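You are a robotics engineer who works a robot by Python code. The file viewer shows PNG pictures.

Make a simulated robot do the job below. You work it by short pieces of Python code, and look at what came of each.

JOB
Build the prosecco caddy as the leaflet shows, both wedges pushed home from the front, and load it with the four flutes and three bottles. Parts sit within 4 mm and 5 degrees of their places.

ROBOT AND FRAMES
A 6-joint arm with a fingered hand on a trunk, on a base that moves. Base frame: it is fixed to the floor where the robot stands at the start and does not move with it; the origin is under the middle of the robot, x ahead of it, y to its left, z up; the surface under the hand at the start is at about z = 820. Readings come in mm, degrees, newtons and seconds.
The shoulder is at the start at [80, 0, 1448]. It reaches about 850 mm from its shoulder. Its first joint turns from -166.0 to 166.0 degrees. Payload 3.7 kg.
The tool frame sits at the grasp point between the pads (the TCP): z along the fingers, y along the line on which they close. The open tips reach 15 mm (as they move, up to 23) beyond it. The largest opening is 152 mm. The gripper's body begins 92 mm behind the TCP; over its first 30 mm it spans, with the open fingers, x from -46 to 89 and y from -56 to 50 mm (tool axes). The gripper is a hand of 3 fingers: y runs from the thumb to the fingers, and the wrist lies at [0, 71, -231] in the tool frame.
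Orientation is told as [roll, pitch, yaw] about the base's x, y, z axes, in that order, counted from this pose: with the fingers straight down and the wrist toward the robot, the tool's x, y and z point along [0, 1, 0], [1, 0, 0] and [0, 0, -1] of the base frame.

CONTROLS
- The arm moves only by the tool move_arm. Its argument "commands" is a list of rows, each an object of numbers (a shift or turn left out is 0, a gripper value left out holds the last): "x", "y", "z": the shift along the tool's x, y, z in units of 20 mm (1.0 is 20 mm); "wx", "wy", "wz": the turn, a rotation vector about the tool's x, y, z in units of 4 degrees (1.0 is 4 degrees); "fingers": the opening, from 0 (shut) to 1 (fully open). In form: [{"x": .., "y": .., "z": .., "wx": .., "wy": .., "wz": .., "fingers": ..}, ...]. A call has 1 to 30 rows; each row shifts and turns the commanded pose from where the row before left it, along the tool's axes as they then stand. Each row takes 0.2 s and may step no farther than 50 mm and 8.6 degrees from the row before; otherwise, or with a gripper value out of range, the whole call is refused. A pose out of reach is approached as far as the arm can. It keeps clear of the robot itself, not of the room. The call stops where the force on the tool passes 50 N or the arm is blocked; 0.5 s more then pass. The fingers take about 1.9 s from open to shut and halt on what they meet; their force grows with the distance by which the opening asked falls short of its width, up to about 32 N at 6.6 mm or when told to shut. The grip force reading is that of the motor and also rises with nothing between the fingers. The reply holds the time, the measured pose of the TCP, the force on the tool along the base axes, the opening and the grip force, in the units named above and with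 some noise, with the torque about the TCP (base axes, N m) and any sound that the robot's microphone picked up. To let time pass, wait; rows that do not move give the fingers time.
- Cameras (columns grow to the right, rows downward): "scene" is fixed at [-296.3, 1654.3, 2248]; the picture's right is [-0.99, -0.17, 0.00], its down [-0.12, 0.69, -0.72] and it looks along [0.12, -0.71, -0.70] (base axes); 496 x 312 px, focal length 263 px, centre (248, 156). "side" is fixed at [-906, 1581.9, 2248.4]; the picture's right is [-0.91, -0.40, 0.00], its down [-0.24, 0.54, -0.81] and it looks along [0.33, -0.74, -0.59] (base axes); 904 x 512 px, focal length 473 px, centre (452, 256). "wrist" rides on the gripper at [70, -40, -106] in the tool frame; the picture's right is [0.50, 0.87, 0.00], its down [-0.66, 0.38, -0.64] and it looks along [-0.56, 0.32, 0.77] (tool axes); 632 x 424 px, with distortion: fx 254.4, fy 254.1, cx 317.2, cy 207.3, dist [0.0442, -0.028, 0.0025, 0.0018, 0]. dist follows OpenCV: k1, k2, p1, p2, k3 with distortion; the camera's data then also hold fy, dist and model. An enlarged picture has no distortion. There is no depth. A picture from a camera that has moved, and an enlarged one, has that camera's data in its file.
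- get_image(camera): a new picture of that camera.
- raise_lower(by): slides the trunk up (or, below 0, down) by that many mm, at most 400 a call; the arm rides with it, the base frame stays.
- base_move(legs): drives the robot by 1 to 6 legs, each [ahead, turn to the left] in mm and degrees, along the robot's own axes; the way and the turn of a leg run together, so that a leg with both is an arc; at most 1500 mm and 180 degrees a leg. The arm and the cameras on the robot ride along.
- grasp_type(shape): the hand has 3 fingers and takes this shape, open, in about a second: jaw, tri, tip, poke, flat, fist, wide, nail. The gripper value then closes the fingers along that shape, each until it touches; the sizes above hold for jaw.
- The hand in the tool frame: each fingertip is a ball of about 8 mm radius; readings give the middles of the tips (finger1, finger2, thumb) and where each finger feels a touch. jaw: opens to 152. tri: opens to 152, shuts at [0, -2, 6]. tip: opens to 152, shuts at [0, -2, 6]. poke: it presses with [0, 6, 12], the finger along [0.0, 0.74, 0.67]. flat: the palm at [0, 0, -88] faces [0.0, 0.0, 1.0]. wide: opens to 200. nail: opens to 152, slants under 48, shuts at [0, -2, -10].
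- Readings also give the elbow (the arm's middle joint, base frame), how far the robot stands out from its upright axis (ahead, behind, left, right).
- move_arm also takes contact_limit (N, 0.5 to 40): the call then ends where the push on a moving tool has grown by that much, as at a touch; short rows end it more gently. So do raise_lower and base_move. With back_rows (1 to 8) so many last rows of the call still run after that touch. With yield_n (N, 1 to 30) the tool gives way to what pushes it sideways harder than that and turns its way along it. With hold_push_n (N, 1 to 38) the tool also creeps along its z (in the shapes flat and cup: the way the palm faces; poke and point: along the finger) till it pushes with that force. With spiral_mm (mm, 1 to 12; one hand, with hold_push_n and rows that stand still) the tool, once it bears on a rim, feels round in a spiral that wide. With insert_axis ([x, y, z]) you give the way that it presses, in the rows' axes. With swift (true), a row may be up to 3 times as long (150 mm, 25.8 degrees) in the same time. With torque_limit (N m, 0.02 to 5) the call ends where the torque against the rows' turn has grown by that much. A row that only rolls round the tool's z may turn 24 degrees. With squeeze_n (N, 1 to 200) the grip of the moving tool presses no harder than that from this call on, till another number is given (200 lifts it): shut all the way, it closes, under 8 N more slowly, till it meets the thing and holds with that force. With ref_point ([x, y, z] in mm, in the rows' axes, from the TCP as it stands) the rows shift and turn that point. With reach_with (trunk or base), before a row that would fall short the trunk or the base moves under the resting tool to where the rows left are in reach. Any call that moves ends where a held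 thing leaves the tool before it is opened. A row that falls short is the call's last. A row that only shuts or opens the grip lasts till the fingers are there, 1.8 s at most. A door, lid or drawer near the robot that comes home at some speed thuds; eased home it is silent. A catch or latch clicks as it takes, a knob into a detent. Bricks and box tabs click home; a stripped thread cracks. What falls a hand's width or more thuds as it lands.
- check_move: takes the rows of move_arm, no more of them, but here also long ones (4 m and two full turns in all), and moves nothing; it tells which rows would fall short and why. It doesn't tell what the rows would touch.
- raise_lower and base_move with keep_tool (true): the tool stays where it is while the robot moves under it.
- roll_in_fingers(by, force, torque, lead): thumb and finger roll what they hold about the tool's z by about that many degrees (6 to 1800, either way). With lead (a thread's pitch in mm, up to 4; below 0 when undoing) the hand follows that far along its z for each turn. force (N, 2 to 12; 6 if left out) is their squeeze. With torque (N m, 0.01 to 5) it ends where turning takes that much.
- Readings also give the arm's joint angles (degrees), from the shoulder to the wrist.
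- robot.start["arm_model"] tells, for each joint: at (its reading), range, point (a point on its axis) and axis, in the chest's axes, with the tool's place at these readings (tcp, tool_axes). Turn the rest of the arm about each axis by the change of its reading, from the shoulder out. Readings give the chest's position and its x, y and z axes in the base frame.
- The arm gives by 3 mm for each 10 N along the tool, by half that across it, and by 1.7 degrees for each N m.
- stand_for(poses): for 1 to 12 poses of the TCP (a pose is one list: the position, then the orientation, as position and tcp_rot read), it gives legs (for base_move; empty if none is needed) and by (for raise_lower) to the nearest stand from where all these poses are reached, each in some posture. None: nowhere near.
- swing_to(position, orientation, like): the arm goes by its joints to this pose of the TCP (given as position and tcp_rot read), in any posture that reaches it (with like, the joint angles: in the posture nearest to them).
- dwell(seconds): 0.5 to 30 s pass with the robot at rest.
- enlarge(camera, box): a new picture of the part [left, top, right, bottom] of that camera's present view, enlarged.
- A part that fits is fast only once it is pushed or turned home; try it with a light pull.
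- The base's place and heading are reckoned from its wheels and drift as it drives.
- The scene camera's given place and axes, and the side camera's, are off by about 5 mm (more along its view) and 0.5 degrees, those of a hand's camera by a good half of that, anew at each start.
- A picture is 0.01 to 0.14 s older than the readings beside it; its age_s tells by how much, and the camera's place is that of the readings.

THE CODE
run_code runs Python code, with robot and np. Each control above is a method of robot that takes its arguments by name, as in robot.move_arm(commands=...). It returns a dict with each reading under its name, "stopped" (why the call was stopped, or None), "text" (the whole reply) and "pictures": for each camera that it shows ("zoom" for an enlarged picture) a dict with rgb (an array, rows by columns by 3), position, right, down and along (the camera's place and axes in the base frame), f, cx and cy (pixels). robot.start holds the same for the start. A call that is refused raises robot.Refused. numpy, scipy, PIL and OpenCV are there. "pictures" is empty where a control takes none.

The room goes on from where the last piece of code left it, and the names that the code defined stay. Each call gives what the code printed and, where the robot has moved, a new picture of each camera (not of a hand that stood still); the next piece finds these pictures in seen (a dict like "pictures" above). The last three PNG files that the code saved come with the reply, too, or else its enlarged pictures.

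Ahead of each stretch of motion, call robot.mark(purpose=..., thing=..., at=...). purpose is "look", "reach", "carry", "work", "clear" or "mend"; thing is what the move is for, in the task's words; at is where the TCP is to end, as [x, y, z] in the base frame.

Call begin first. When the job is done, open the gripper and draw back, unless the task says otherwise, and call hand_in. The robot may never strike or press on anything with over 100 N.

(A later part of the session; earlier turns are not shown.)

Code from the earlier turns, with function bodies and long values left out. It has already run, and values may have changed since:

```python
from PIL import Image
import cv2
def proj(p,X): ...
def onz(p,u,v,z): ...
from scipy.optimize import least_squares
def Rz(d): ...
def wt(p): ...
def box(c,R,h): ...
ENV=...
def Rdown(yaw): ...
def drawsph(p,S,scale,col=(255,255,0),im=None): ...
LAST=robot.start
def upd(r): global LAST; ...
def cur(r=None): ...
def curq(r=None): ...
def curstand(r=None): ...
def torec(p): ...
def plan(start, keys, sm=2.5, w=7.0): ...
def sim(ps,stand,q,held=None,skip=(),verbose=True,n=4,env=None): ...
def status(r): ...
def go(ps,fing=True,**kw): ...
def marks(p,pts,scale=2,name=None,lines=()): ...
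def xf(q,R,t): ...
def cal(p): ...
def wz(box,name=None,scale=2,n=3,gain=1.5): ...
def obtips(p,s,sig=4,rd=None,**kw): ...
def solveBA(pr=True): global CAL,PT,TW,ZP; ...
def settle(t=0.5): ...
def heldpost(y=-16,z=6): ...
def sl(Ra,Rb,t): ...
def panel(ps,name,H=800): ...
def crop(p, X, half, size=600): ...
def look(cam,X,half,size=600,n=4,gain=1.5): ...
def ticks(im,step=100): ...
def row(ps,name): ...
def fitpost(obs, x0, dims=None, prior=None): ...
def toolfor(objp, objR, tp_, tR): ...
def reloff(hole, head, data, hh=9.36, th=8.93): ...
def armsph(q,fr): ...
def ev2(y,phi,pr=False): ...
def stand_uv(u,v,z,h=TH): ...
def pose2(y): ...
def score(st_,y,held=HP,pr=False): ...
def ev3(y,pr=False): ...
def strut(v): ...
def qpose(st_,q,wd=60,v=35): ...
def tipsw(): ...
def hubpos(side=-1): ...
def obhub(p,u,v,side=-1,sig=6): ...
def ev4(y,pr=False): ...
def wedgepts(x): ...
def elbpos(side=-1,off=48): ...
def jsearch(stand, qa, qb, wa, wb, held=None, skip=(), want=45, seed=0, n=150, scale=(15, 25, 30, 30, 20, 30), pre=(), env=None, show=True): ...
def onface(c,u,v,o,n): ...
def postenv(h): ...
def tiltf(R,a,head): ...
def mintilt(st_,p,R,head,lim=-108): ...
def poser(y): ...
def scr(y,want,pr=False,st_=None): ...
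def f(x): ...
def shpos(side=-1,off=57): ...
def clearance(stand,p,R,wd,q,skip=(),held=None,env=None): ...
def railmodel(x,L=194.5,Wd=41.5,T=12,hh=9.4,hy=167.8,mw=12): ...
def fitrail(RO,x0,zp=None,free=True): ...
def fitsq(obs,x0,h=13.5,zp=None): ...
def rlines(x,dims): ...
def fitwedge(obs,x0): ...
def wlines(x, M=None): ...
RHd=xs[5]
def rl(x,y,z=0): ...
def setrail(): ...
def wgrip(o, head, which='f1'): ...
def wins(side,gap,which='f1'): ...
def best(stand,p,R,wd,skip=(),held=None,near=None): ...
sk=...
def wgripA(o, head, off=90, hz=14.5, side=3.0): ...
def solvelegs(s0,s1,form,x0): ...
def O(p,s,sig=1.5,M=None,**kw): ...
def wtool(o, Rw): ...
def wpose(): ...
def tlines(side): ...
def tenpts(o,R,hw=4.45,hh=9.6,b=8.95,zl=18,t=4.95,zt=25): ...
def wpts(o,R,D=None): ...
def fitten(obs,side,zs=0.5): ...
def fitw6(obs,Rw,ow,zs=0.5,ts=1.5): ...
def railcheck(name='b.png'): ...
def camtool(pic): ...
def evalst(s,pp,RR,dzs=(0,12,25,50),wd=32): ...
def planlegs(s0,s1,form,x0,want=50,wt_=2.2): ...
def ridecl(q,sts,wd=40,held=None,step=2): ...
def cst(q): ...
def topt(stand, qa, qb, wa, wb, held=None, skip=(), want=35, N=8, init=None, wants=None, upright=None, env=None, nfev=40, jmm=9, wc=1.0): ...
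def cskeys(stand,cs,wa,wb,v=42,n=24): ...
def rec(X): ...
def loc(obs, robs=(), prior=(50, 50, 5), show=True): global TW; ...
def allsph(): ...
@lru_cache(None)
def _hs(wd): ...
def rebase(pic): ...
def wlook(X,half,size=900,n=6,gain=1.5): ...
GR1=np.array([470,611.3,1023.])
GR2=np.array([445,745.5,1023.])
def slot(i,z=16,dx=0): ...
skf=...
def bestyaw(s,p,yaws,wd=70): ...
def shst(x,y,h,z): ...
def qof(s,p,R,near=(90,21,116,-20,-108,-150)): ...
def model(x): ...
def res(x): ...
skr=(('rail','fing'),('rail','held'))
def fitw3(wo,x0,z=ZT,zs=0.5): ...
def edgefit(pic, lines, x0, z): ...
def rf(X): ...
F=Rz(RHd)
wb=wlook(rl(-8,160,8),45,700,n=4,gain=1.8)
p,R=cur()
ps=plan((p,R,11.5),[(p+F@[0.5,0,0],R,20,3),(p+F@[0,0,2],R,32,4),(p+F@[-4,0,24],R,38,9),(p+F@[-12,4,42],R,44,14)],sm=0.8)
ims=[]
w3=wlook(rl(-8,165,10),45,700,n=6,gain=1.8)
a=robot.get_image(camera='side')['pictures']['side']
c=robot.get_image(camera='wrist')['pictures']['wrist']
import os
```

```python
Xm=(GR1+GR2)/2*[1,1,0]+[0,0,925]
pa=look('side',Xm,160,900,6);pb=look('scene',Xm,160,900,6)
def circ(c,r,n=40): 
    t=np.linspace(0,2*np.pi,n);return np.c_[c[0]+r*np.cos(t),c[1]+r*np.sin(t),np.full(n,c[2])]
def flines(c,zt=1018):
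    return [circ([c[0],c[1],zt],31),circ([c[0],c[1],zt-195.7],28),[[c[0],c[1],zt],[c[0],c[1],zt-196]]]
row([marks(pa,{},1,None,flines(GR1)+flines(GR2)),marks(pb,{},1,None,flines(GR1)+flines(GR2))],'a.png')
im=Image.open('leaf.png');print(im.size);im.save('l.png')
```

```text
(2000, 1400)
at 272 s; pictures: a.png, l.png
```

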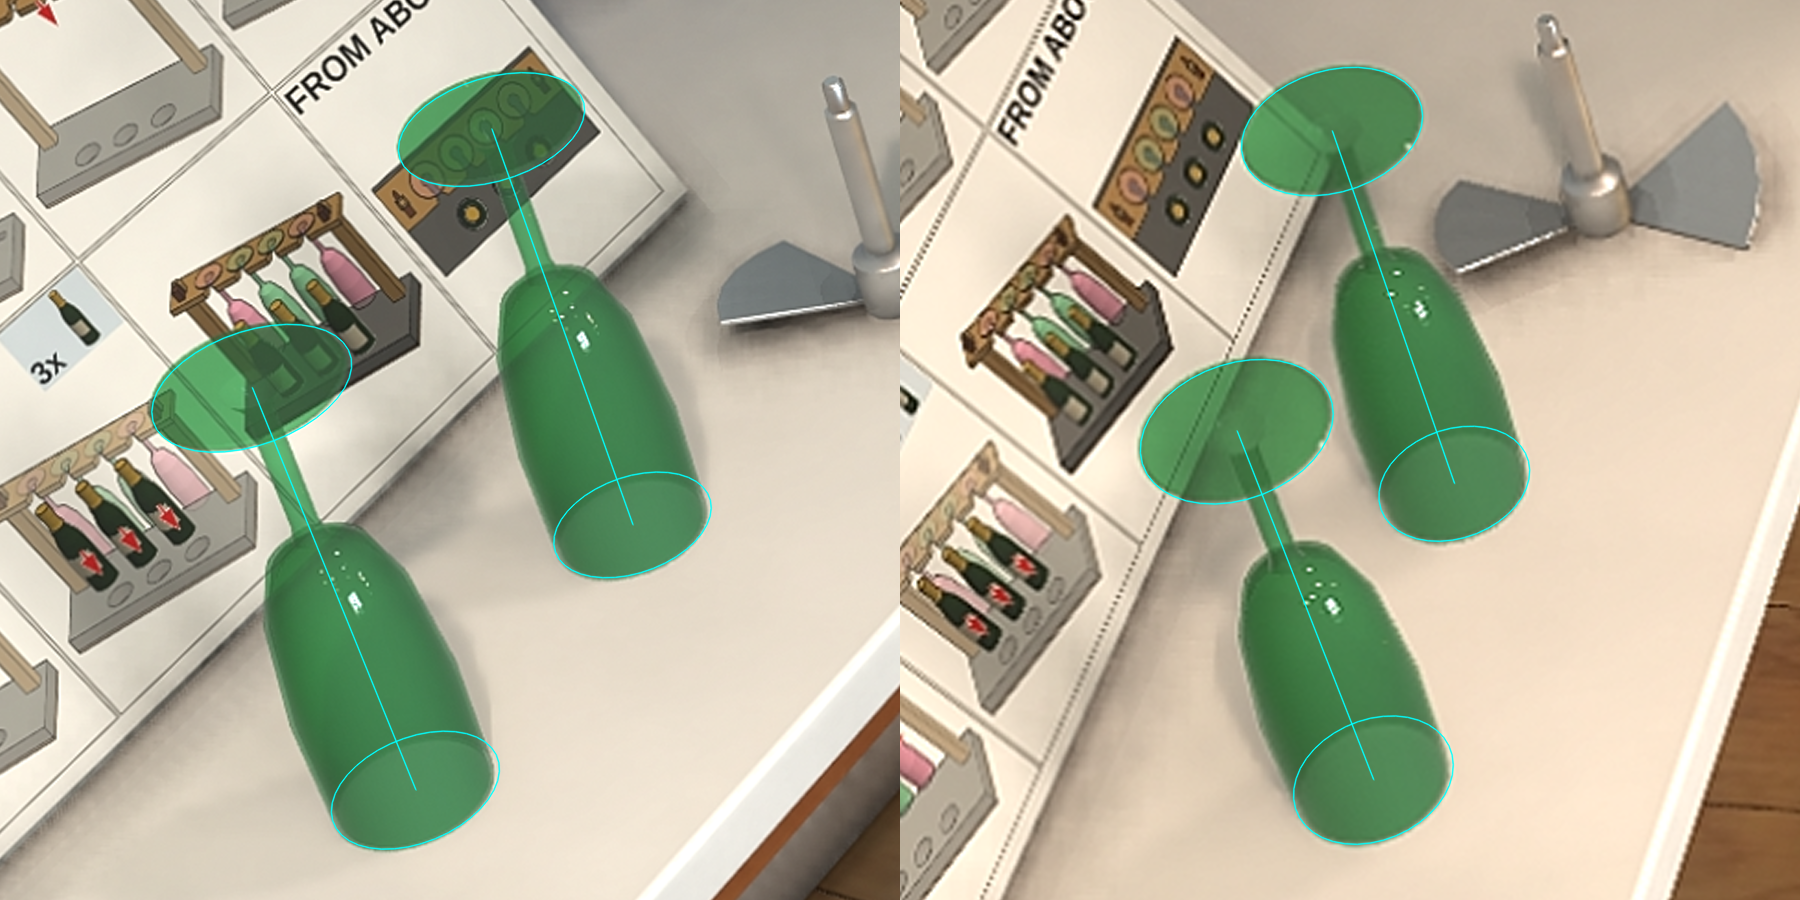

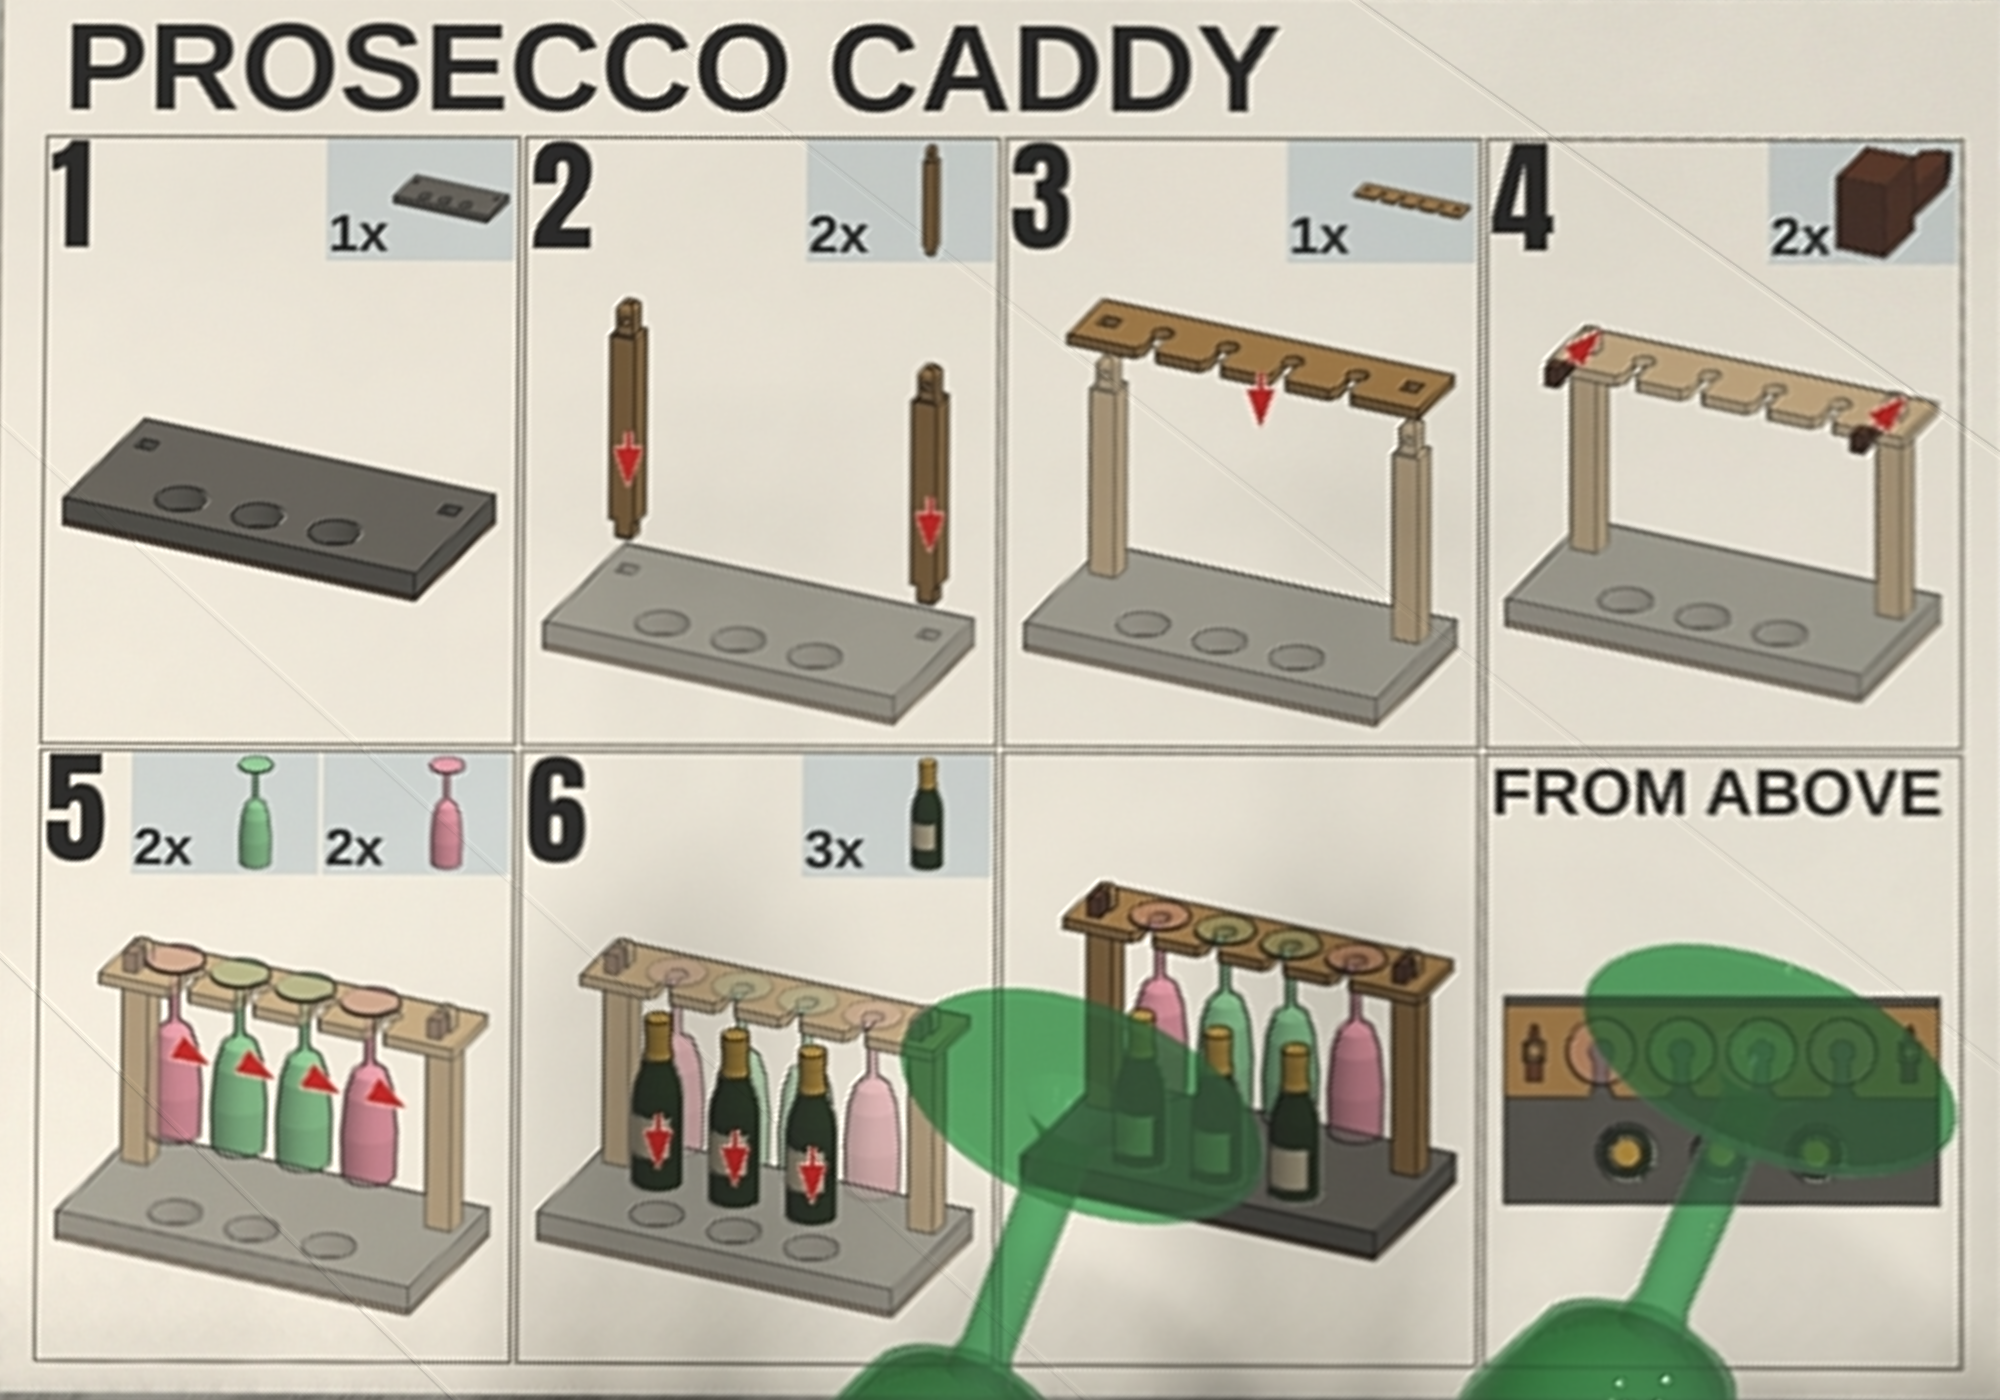

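```python
S=curstand()
def flsph(dz=5):
    # held flute in tool frame (z down): foot top at tool z=dz
    L=[[0,0,dz+z,5] for z in range(10,70,10)]+[[0,0,dz+z,r] for z,r in [(88,22),(110,27),(130,28.5),(150,28.5),(168,28.5)]]
    L+=[[22*np.cos(a),22*np.sin(a),dz+190,6.5] for a in np.linspace(0,2*np.pi,8,endpoint=False)]
    return np.array(L,float)
HF=flsph()
for nm,G in (('g1',GR1),('g2',GR2)):
    print(nm,wt(G))
    for yaw in range(120,301,20):
        o=[]
        for z in (1023,1090,1134):
            b=best(S,[G[0],G[1],z],Rdown(yaw),85,skf)
            o.append(None if b is None else (np.round(b[0]).astype(int).tolist(),round(b[1]),round(b[2]),b[3]))
        print(yaw,o[0],o[2])
for i in (2,3):
    for yaw in (123.3,183.3,243.3):
        for dx in (-85,0):
            b=best(S,slot(i,22,dx),Rdown(yaw),62,skf)
            print(i,yaw,dx,None if b is None else (np.round(b[0]).astype(int).tolist(),round(b[1]),round(b[2]),b[3]))
```

```text
g1 [ 121.76 1401.02 1023.  ]
120 ([-14, 46, 48, -36, -116, -64], 0, 69, ('column', 'arm')) None
140 ([-15, 41, 60, -41, -109, -84], 7, 69, ('column', 'arm')) None
160 ([-15, 36, 70, -41, -100, -102], 16, 69, ('column', 'arm')) ([-15, 42, 83, -45, -114, -116], 2, 69, ('column', 'arm'))
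180 ([-15, 31, 78, -36, -90, -120], 25, 69, ('column', 'arm')) ([-15, 38, 90, -38, -106, -132], 10, 69, ('column', 'arm'))
200 ([-13, 27, 84, -27, -82, -139], 33, 69, ('column', 'arm')) ([-13, 35, 96, -27, -99, -148], 16, 69, ('column', 'arm'))
220 ([-10, 25, 88, -14, -76, -159], 13, 69, ('column', 'arm')) ([-10, 33, 100, -14, -95, -164], 8, 69, ('column', 'arm'))
240 None None
260 ([-4, 25, 88, 16, -76, 157], 15, 69, ('column', 'arm')) ([-4, 34, 100, 16, -96, 162], 10, 69, ('column', 'arm'))
280 ([-1, 28, 83, 28, -83, 136], 33, 69, ('column', 'arm')) ([-1, 36, 96, 29, -100, 146], 16, 69, ('column', 'arm'))
300 ([0, 32, 77, 37, -91, 118], 24, 69, ('column', 'arm')) ([0, 39, 89, 39, -107, 130], 9, 69, ('column', 'arm'))
g2 [ 108.86 1536.92 1023.  ]
120 None None
140 None None
160 None None
180 None ([-22, 63, 38, -38, -88, -109], 28, 69, ('column', 'arm'))
200 ([-21, 57, 26, -36, -61, -116], 24, 69, ('column', 'arm')) ([-21, 56, 53, -31, -83, -131], 33, 69, ('column', 'arm'))
220 ([-19, 49, 42, -23, -58, -143], 29, 69, ('column', 'arm')) ([-19, 52, 61, -20, -78, -151], 21, 69, ('column', 'arm'))
240 ([-17, 47, 48, -6, -55, -170], 2, 69, ('column', 'arm')) ([-17, 50, 65, -5, -76, -172], 0, 69, ('column', 'arm'))
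260 ([-14, 47, 47, 11, -55, 163], 9, 69, ('column', 'arm')) ([-14, 50, 65, 9, -76, 167], 5, 69, ('column', 'arm'))
280 ([-12, 51, 40, 27, -59, 136], 36, 69, ('column', 'arm')) ([-12, 53, 60, 23, -79, 146], 26, 69, ('column', 'arm'))
300 None ([-10, 57, 50, 33, -84, 125], 31, 69, ('column', 'arm'))
2 123.3 -85 None
2 123.3 0 ([96, 40, 78, -8, -79, -170], 2, 69, ('column', 'arm'))
2 183.3 -85 ([112, 37, 84, 36, -99, 129], 17, 41, ('column', 'arm'))
2 183.3 0 ([104, 45, 68, 32, -88, 131], 27, 64, ('column', 'arm'))
2 243.3 -85 None
2 243.3 0 None
3 123.3 -85 None
3 123.3 0 None
3 183.3 -85 ([116, 50, 58, 36, -90, 119], 25, 34, ('column', 'arm'))
3 183.3 0 ([108, 62, 32, 35, -75, 117], 30, 53, ('column', 'arm'))
3 243.3 -85 None
3 243.3 0 None
at 272 s; pictures: none, as the robot has not moved
```

```python
S=curstand();p0,R0_=cur();q0=curq()
Rg=Rdown(283);pg=np.array([GR1[0],GR1[1],1023+42.])
b=best(S,pg,Rg,88,skf);print(b)
qb=b[0]
csx=topt(S,q0,qb,44,88,want=45,N=8,wants={('wedgeL','fing'):22,('tenL','fing'):20,('rail','fing'):45,('green1','fing'):25},nfev=25,jmm=5)
ps=plan((p0,R0_,44),cskeys(S,csx,44,88,42),sm=2,w=7.6)
r=sim(ps,S,q0,n=8)
for i in range(0,len(ps),2): print(i,np.round(ps[i][0]),np.round(ps[i][1][:,2],2),np.round(r['qs'][i]))
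```

```text
(array([ -0.99,  30.53,  88.26,  29.8 , -90.66, 137.36]), np.float64(24.93600960008301), np.float64(68.90000000000003), ('column', 'arm'))
  topt cost 472
  rows 34 max step 12 jm 5 min|q5| 91 q0 [  87.   28.  113.  -13. -103. -167.] q1 [ -1.  31.  88.  30. -91. 137.]
   [('tenL/fing', 23, 3), ('green1/fing', 26, 29), ('wedgeL/fing', 27, 3), ('rail/fing', 46, 4), ('green2/fing', 59, 34), ('postL/fing', 59, 3), ('column/arm', 69, 0), ('blade/fing', 107, 24)]
0 [ 561.  -93. 1142.] [-0.    0.01 -1.  ] [  87.   28.  113.  -13. -103. -167.]
2 [ 564.  -71. 1142.] [ 0.08  0.05 -1.  ] [  86.   26.  117.  -13. -105. -159.]
4 [ 570.  -28. 1141.] [ 0.25  0.14 -0.96] [  84.   21.  125.  -12. -107. -144.]
6 [ 575.   16. 1138.] [ 0.4   0.22 -0.89] [  82.   16.  130.  -11. -108. -127.]
8 [ 578.   62. 1132.] [ 0.52  0.29 -0.8 ] [  79.   10.  135.   -9. -110. -109.]
10 [ 580.  108. 1125.] [ 0.62  0.34 -0.7 ] [  74.    4.  138.   -6. -110.  -90.]
12 [ 579.  157. 1118.] [ 0.7   0.38 -0.61] [  68.   -1.  139.   -3. -111.  -70.]
14 [ 577.  206. 1110.] [ 0.75  0.4  -0.54] [  60.   -5.  139.    1. -111.  -49.]
16 [ 572.  257. 1102.] [ 0.77  0.4  -0.5 ] [  51.   -8.  138.    6. -111.  -27.]
18 [ 565.  308. 1093.] [ 0.77  0.38 -0.51] [  41.   -7.  136.   11. -111.   -4.]
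20 [ 556.  358. 1085.] [ 0.75  0.36 -0.56] [  31.   -5.  133.   17. -110.   19.]
22 [ 546.  407. 1077.] [ 0.7   0.31 -0.64] [  22.   -1.  129.   21. -109.   41.]
24 [ 534.  453. 1071.] [ 0.63  0.25 -0.74] [  14.    5.  124.   25. -107.   63.]
26 [ 521.  495. 1067.] [ 0.52  0.19 -0.83] [   9.   11.  117.   27. -104.   82.]
28 [ 507.  532. 1064.] [ 0.4   0.12 -0.91] [   5.   17.  110.   29. -101.  100.]
30 [ 493.  565. 1063.] [ 0.25  0.06 -0.97] [  2.  22. 102.  29. -97. 115.]
32 [ 478.  596. 1064.] [ 0.08  0.01 -1.  ] [ -0.  28.  93.  30. -93. 130.]
34 [ 470.  611. 1065.] [ 0.  0. -1.] [ -1.  31.  88.  30. -91. 137.]
at 272 s; pictures: none, as the robot has not moved
```

```python
pg=np.array([GR1[0],GR1[1],1023+52.])
qb=best(S,pg,Rg,88,skf)[0]
csx=topt(S,q0,qb,44,88,want=50,N=8,wants={('wedgeL','fing'):32,('tenL','fing'):30,('rail','fing'):50,('green1','fing'):40},nfev=25,jmm=5)
ps=plan((p0,R0_,44),cskeys(S,csx,44,88,42),sm=2,w=7.8)
r=sim(ps,S,q0,n=8)
assert r and r['cl']>20 and r['jm']>3
robot.mark(purpose='reach',thing='green flute',at=torec([GR1[0],GR1[1],1023]))
rr=go(ps)
settle()
Xf=np.array([GR1[0],GR1[1],1018])
pw=wlook(Xf-[0,0,20],90,900);pa=look('side',Xf+[0,0,30],110,900)
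row([marks(pw,{},1,None,flines(GR1)),drawsph(pa,allsph(),1)],'a.png')
```

```text
topt cost 484
  rows 35 max step 11 jm 5 min|q5| 92 q0 [  87.   28.  113.  -13. -103. -167.] q1 [ -1.  31.  89.  30. -92. 138.]
   [('tenL/fing', 27, 1), ('wedgeL/fing', 32, 1), ('green1/fing', 42, 32), ('rail/fing', 49, 0), ('postL/fing', 62, 0), ('green2/fing', 65, 35), ('column/arm', 69, 0), ('tenL/hand', 112, 0)]
stop: None | p [ 469.9  612.5 1071.8] rot [  0.3   0.  -77.2] w 86.2 g 0.1 F [-0.2, 0.4, -0.2] T [0.02, 0.03, -0.01] q [ -1.  31.  89.  29. -92. 138.] stand [ 161.3  123.4   51.4 1476.3]
  err [-0.   1.2 -3.2] [ 0.1 -0.3 -0.2]
stop: None | p [ 470.2  612.3 1072.3] rot [  0.3  -0.2 -77.1] w 86.2 g 0.0 F [-0.3, 0.2, 0.7] T [-0.01, -0.01, 0.02] q [ -1.  31.  89.  29. -92. 138.] stand [ 161.4  123.7   51.4 1476.3]
at 281 s; pictures: scene, wrist, side, a.png
```

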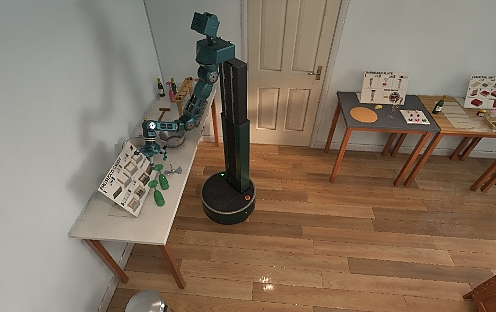

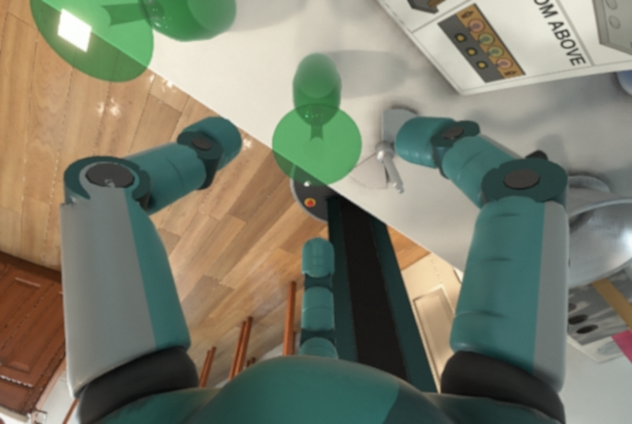

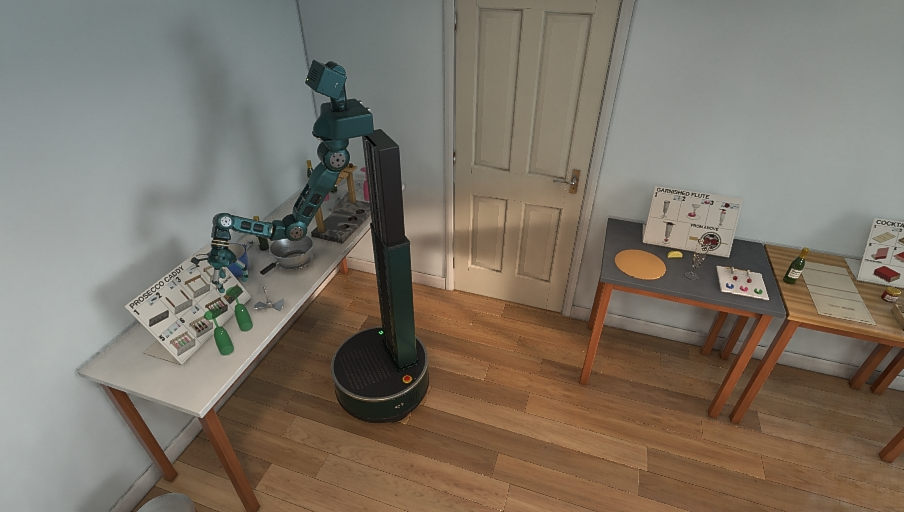

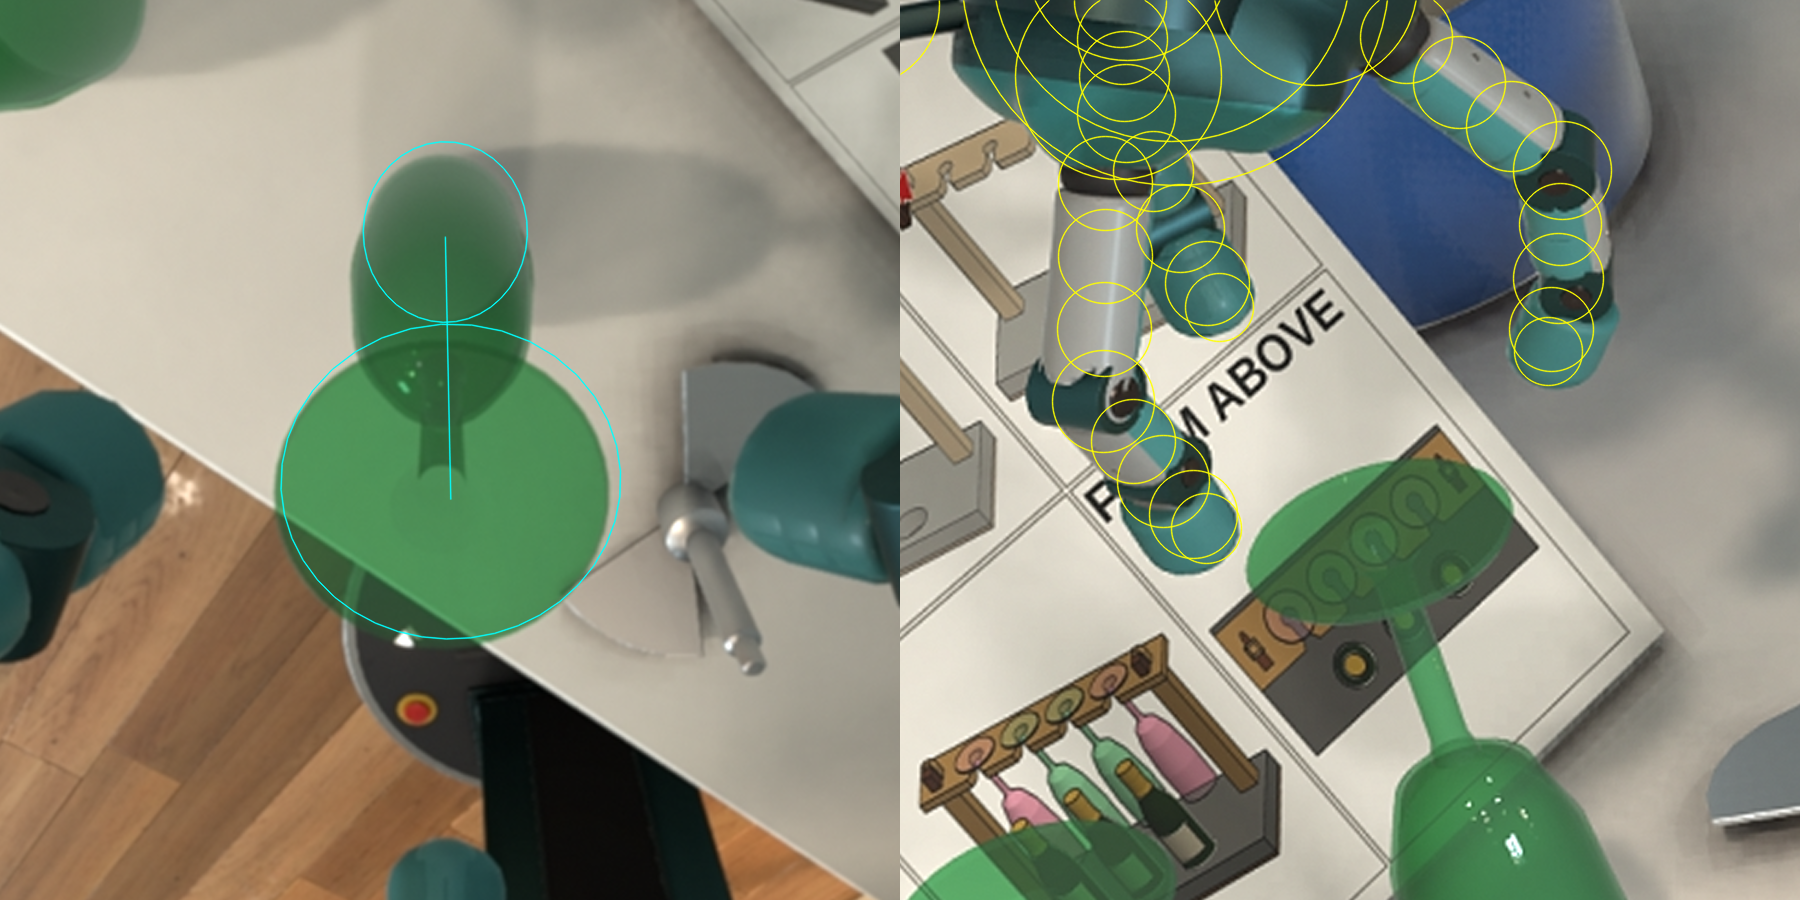

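```python
from scipy.ndimage import map_coordinates,gaussian_filter
def rimpts(p,C,r,chan='g',span=5,n=72):
    c=cal(p);im=p['rgb'].astype(float)
    f=(np.log(im[...,1]+8)-np.log(im[...,0]+8))*(1 if chan=='g' else -1);f=gaussian_filter(f,1.2)
    out=[]
    for a in np.linspace(0,2*np.pi,n,endpoint=False):
        rs=np.linspace(r-span,r+span,81);uv=proj(c,np.c_[C[0]+rs*np.cos(a),C[1]+rs*np.sin(a),np.full(81,C[2])])
        v=map_coordinates(f,[uv[:,1]-.5,uv[:,0]-.5],order=1,mode='nearest');hi=v[:12].mean();lo=v[-12:].mean()
        if hi-lo<0.25: continue
        i=np.argmin(np.gradient(v)[6:-6])+6;out.append(uv[i])
    return np.array(out)
def fitrim(obs,C,r=None,th=0):
    def res(x):
        o=[]
        for p,uv in obs:
            c=cal(p);P=np.array([onz(c,u,v,x[2]) for u,v in uv]);o.append(np.linalg.norm(P[:,:2]-x[:2],axis=1)-(r or x[3]))
        return np.concatenate(o)
    s=least_squares(res,[*C,31],loss='soft_l1',f_scale=0.3);return s.x,np.median(np.abs(s.fun)),len(s.fun)
pa=look('side',Xf,45,660,8);pb=look('scene',Xf,45,660,8);pw=wlook(Xf,45,660,8)
ob_=[(p,rimpts(p,Xf,31)) for p in (pa,pb,pw)]
print(fitrim(ob_[:2],Xf),fitrim(ob_,Xf))
for r_ in (30.5,31,31.5): print(r_,fitrim(ob_[2:],Xf,r_))
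ims=[]
for p,uv in ob_:
    im=p['rgb'].copy()
    for u,v in uv: cv2.circle(im,(int(u),int(v)),1,(255,255,0),-1)
    ims.append(im)
row(ims,'a.png');print({k:LAST[k] for k in LAST if 'fing' in k or 'thumb' in k or 'touch' in k or 'tips' in k})
```

```text
(array([ 470.45,  611.48, 1018.75,   30.94]), np.float64(0.22332529862590178), 129) (array([ 468.71,  612.62, 1020.5 ,   30.74]), np.float64(0.4101453396947363), 193)
30.5 (array([ 467.52,  611.32, 1019.21,   31.  ]), np.float64(0.0577678782444373), 64)
31 (array([ 466.55,  610.4 , 1016.6 ,   31.  ]), np.float64(0.05858303814497212), 64)
31.5 (array([ 465.57,  609.49, 1013.99,   31.  ]), np.float64(0.059386725994366785), 64)
{'fingertips': [[44.0, 26.6, 6.4], [-43.9, 26.1, 5.9], [-0.1, -52.1, 6.5]]}
at 281 s; pictures: a.png
```

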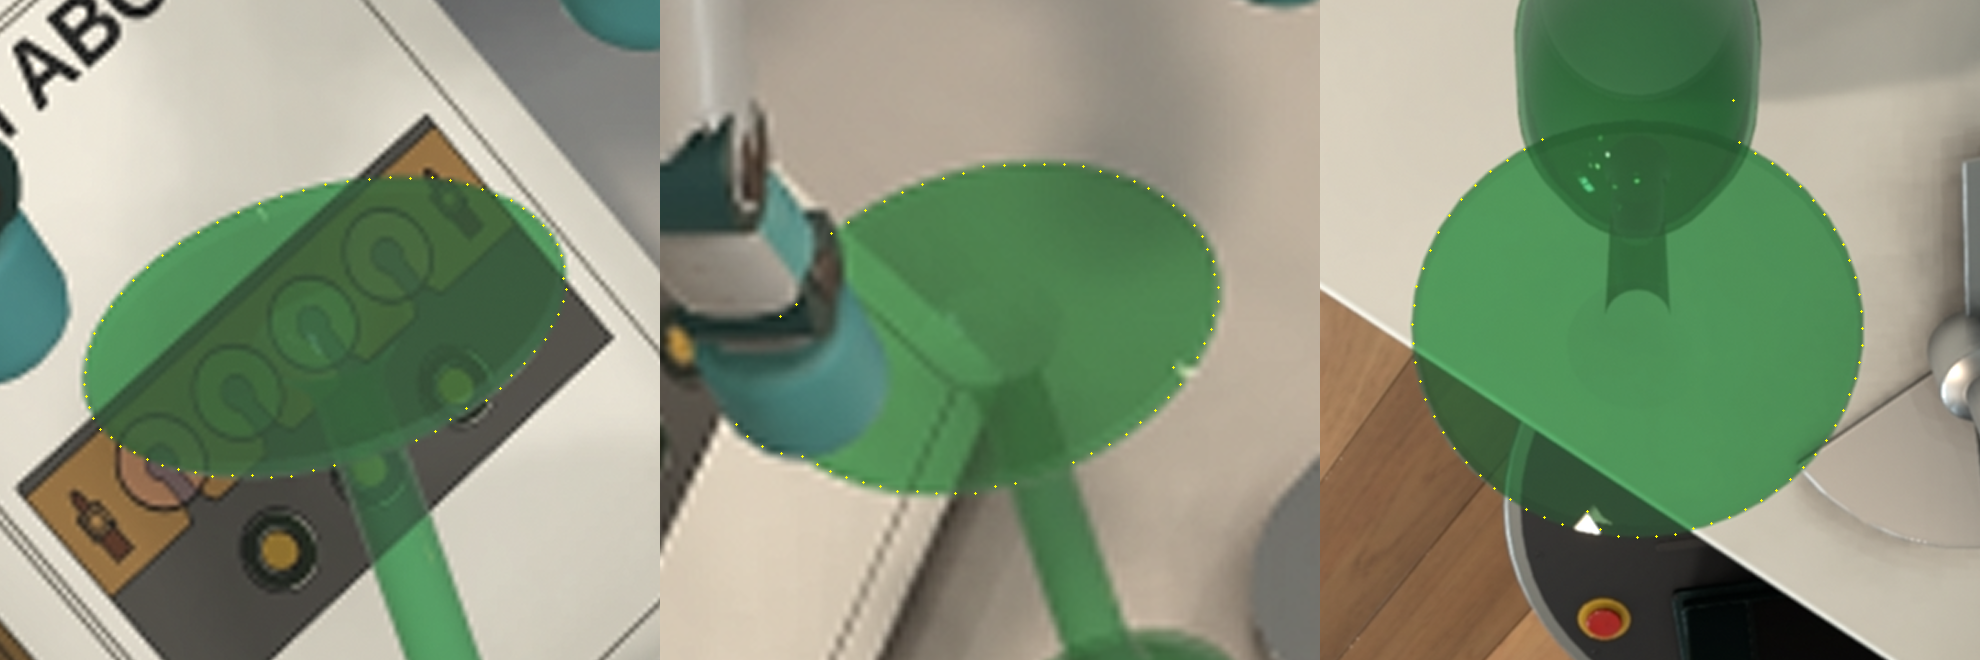

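```python
p0,R0_=cur()
pt=np.array([467.8,611.3,1024.5])
ps=plan((p0,R0_,88),[(pt+[0,0,15],Rg,80,20),(pt,Rg,76,10)],sm=1.2)
rr=go(ps,contact_limit=None) if False else go(ps)
settle()
def footfit(X,chan='g',r=30.5,show=None):
    p=wlook(X,48,700,5);uv=rimpts(p,X,r,chan,span=6);x,e,n=fitrim([(p,uv)],X,r)
    uv=rimpts(p,x[:3],r,chan,span=3);x,e,n=fitrim([(p,uv)],x[:3],r)
    pc,Rc=cur();print('foot',np.round(x[:3],1),'e',round(e,2),n,'in tool',np.round(Rc.T@(x[:3]-pc),1),'minus tcp',np.round(x[:3]-pc,1))
    return x[:3],marks(p,{},1,None,[circ(x[:3],r)])
x,im=footfit(np.array([467.5,611.3,1019.2]))
pa=look('side',x,60,700);row([im,drawsph(pa,allsph(),1)],'a.png');print(LAST['fingertips'])
```

```text
stop: None | p [ 468.3  609.9 1025.1] rot [ -0.2   0.  -77.3] w 75.8 g 0.1 F [0.1, 0.1, 0.2] T [0.03, 0.0, -0.04] q [ -1.  28.  83.  30. -84. 134.] stand [ 161.5  123.6   51.4 1476.3]
  err [ 0.5 -1.4  0.6] [-0.   0.2 -0.3]
stop: None | p [ 468.3  609.5 1024.9] rot [ -0.1   0.  -77.3] w 76.1 g 0.1 F [0.8, -0.8, -0.1] T [0.02, 0.02, 0.01] q [ -1.  28.  84.  30. -84. 134.] stand [ 161.4  123.6   51.4 1476.3]
foot [ 468.3  610.5 1019.5] e 0.09 61 in tool [ 0.3 -1.   5.4] minus tcp [ 0.1  1.  -5.4]
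[[39.5, 23.1, 6.8], [-38.4, 22.8, 5.8], [-0.2, -46.4, 6.5]]
at 283 s; pictures: scene, wrist, side, a.png
```

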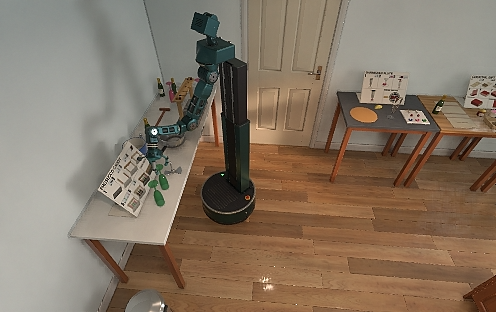

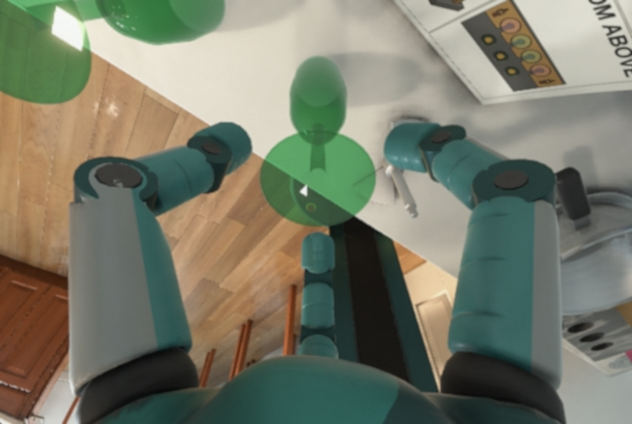

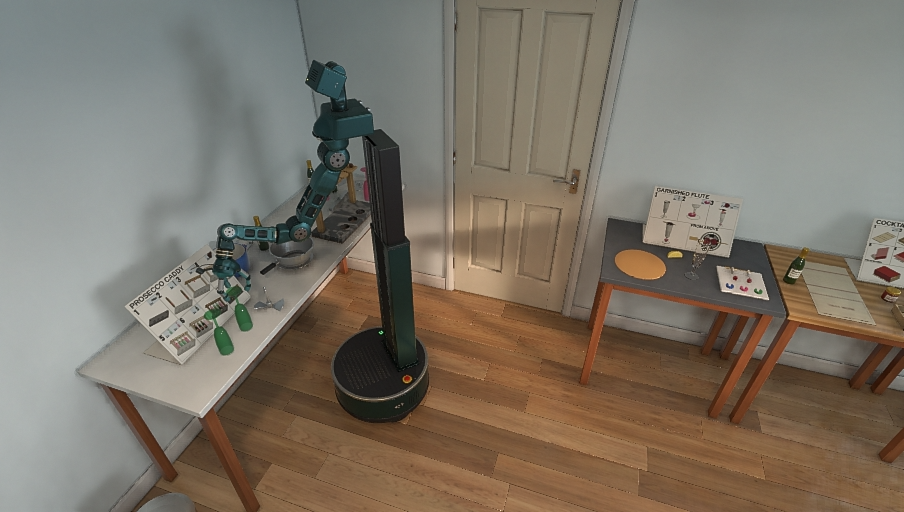

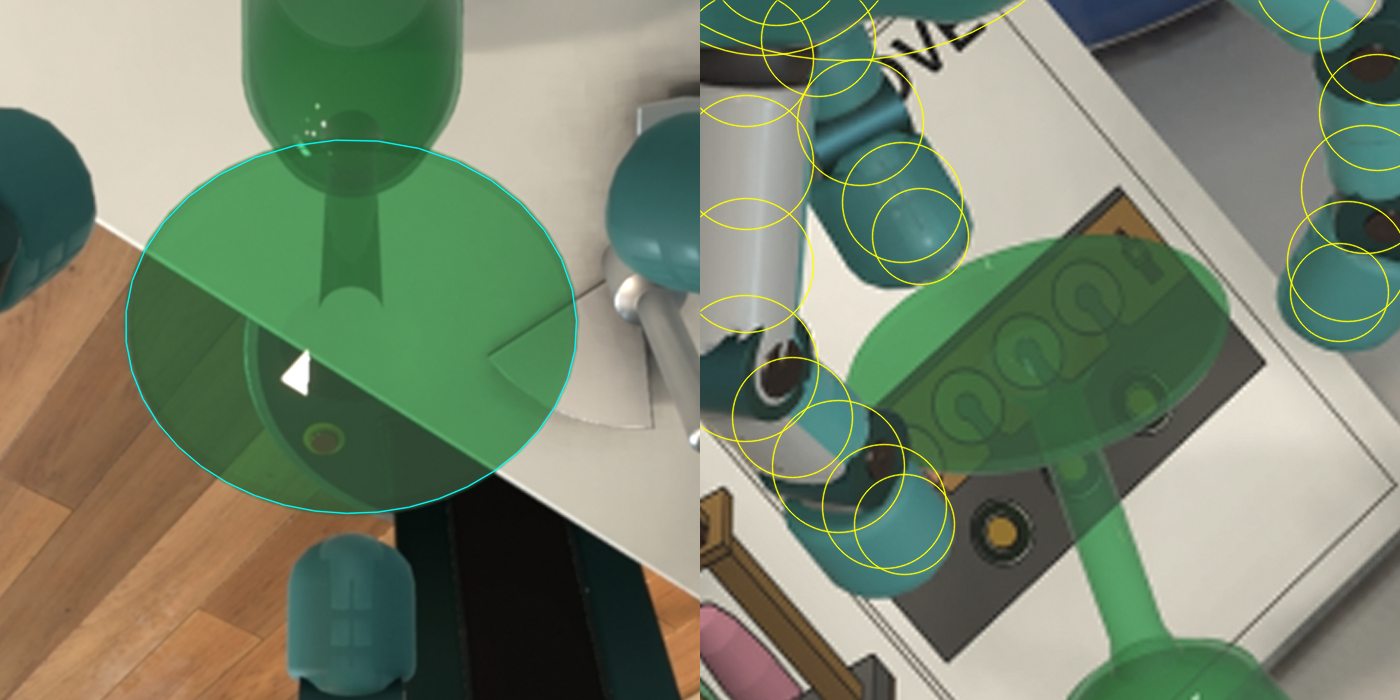

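```python
r=upd(robot.move_arm(commands=[{'fingers':0.0}],squeeze_n=7.5));status(r)
r=settle(0.6);print(r['text'])
x,im=footfit(x);pa=look('side',x-[0,0,90],130,700);row([im,marks(pa,{},1,None,flines(GR1))],'a.png')
```

```text
stop: None | p [ 468.2  609.7 1025. ] rot [ -0.1   0.  -77.3] w 57.1 g 7.9 F [0.2, 0.6, 0.4] T [-0.02, -0.02, -0.01] q [ -1.  28.  84.  30. -84. 134.] stand [ 161.4  123.7   51.4 1476.3]
stop: None | p [ 468.2  609.7 1024.9] rot [ -0.1   0.  -77.3] w 56.8 g 7.3 F [0.2, 1.2, -0.1] T [0.06, 0.01, 0.02] q [ -1.  28.  84.  30. -84. 134.] stand [ 161.4  123.7   51.4 1476.3]
time_s: 284.4
position: [499.3, 614.3, 1024.9]
tcp_rot: [-0.1, 0.0, -78.5]
wrist_force: [0.2, 1.2, -0.1]
mean force: [0.0, 0.38, -0.06]
ft_torque: [0.06, 0.01, 0.02]
width: 56.8
grip_force: 7.3
shape: jaw
fingertips: [[33.8, 18.7, 6.1], [-30.9, 17.8, 5.9], [-0.5, -36.5, 6.3]]
touch: [[27.2, 15.7, 6.0], [-25.9, 16.1, 6.4], [1.4, -31.9, 5.7]]
joint angles: [-1.1, 28.1, 0.0, 83.5, 29.9, -84.3, 134.1]
elbow: [352.8, 344.1, 1191.5]
trunk travel left (down, up): [-836.0, 4.0]
robot x, y, heading: [181.4, 134.2, 50.1]
stands out: [681.0, 268.0, 304.0, 304.0]
chest position: [182.7, 134.7, 1476.3]
chest axes: [[0.6398, 0.7685, -0.0001], [-0.7685, 0.6398, 0.0], [0.0, 0.0001, 1.0]]
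foot [ 468.5  609.6 1019.5] e 0.07 44 in tool [0.3 0.2 5.4] minus tcp [ 0.3 -0.1 -5.4]
at 284 s; pictures: scene, wrist, side, a.png
```

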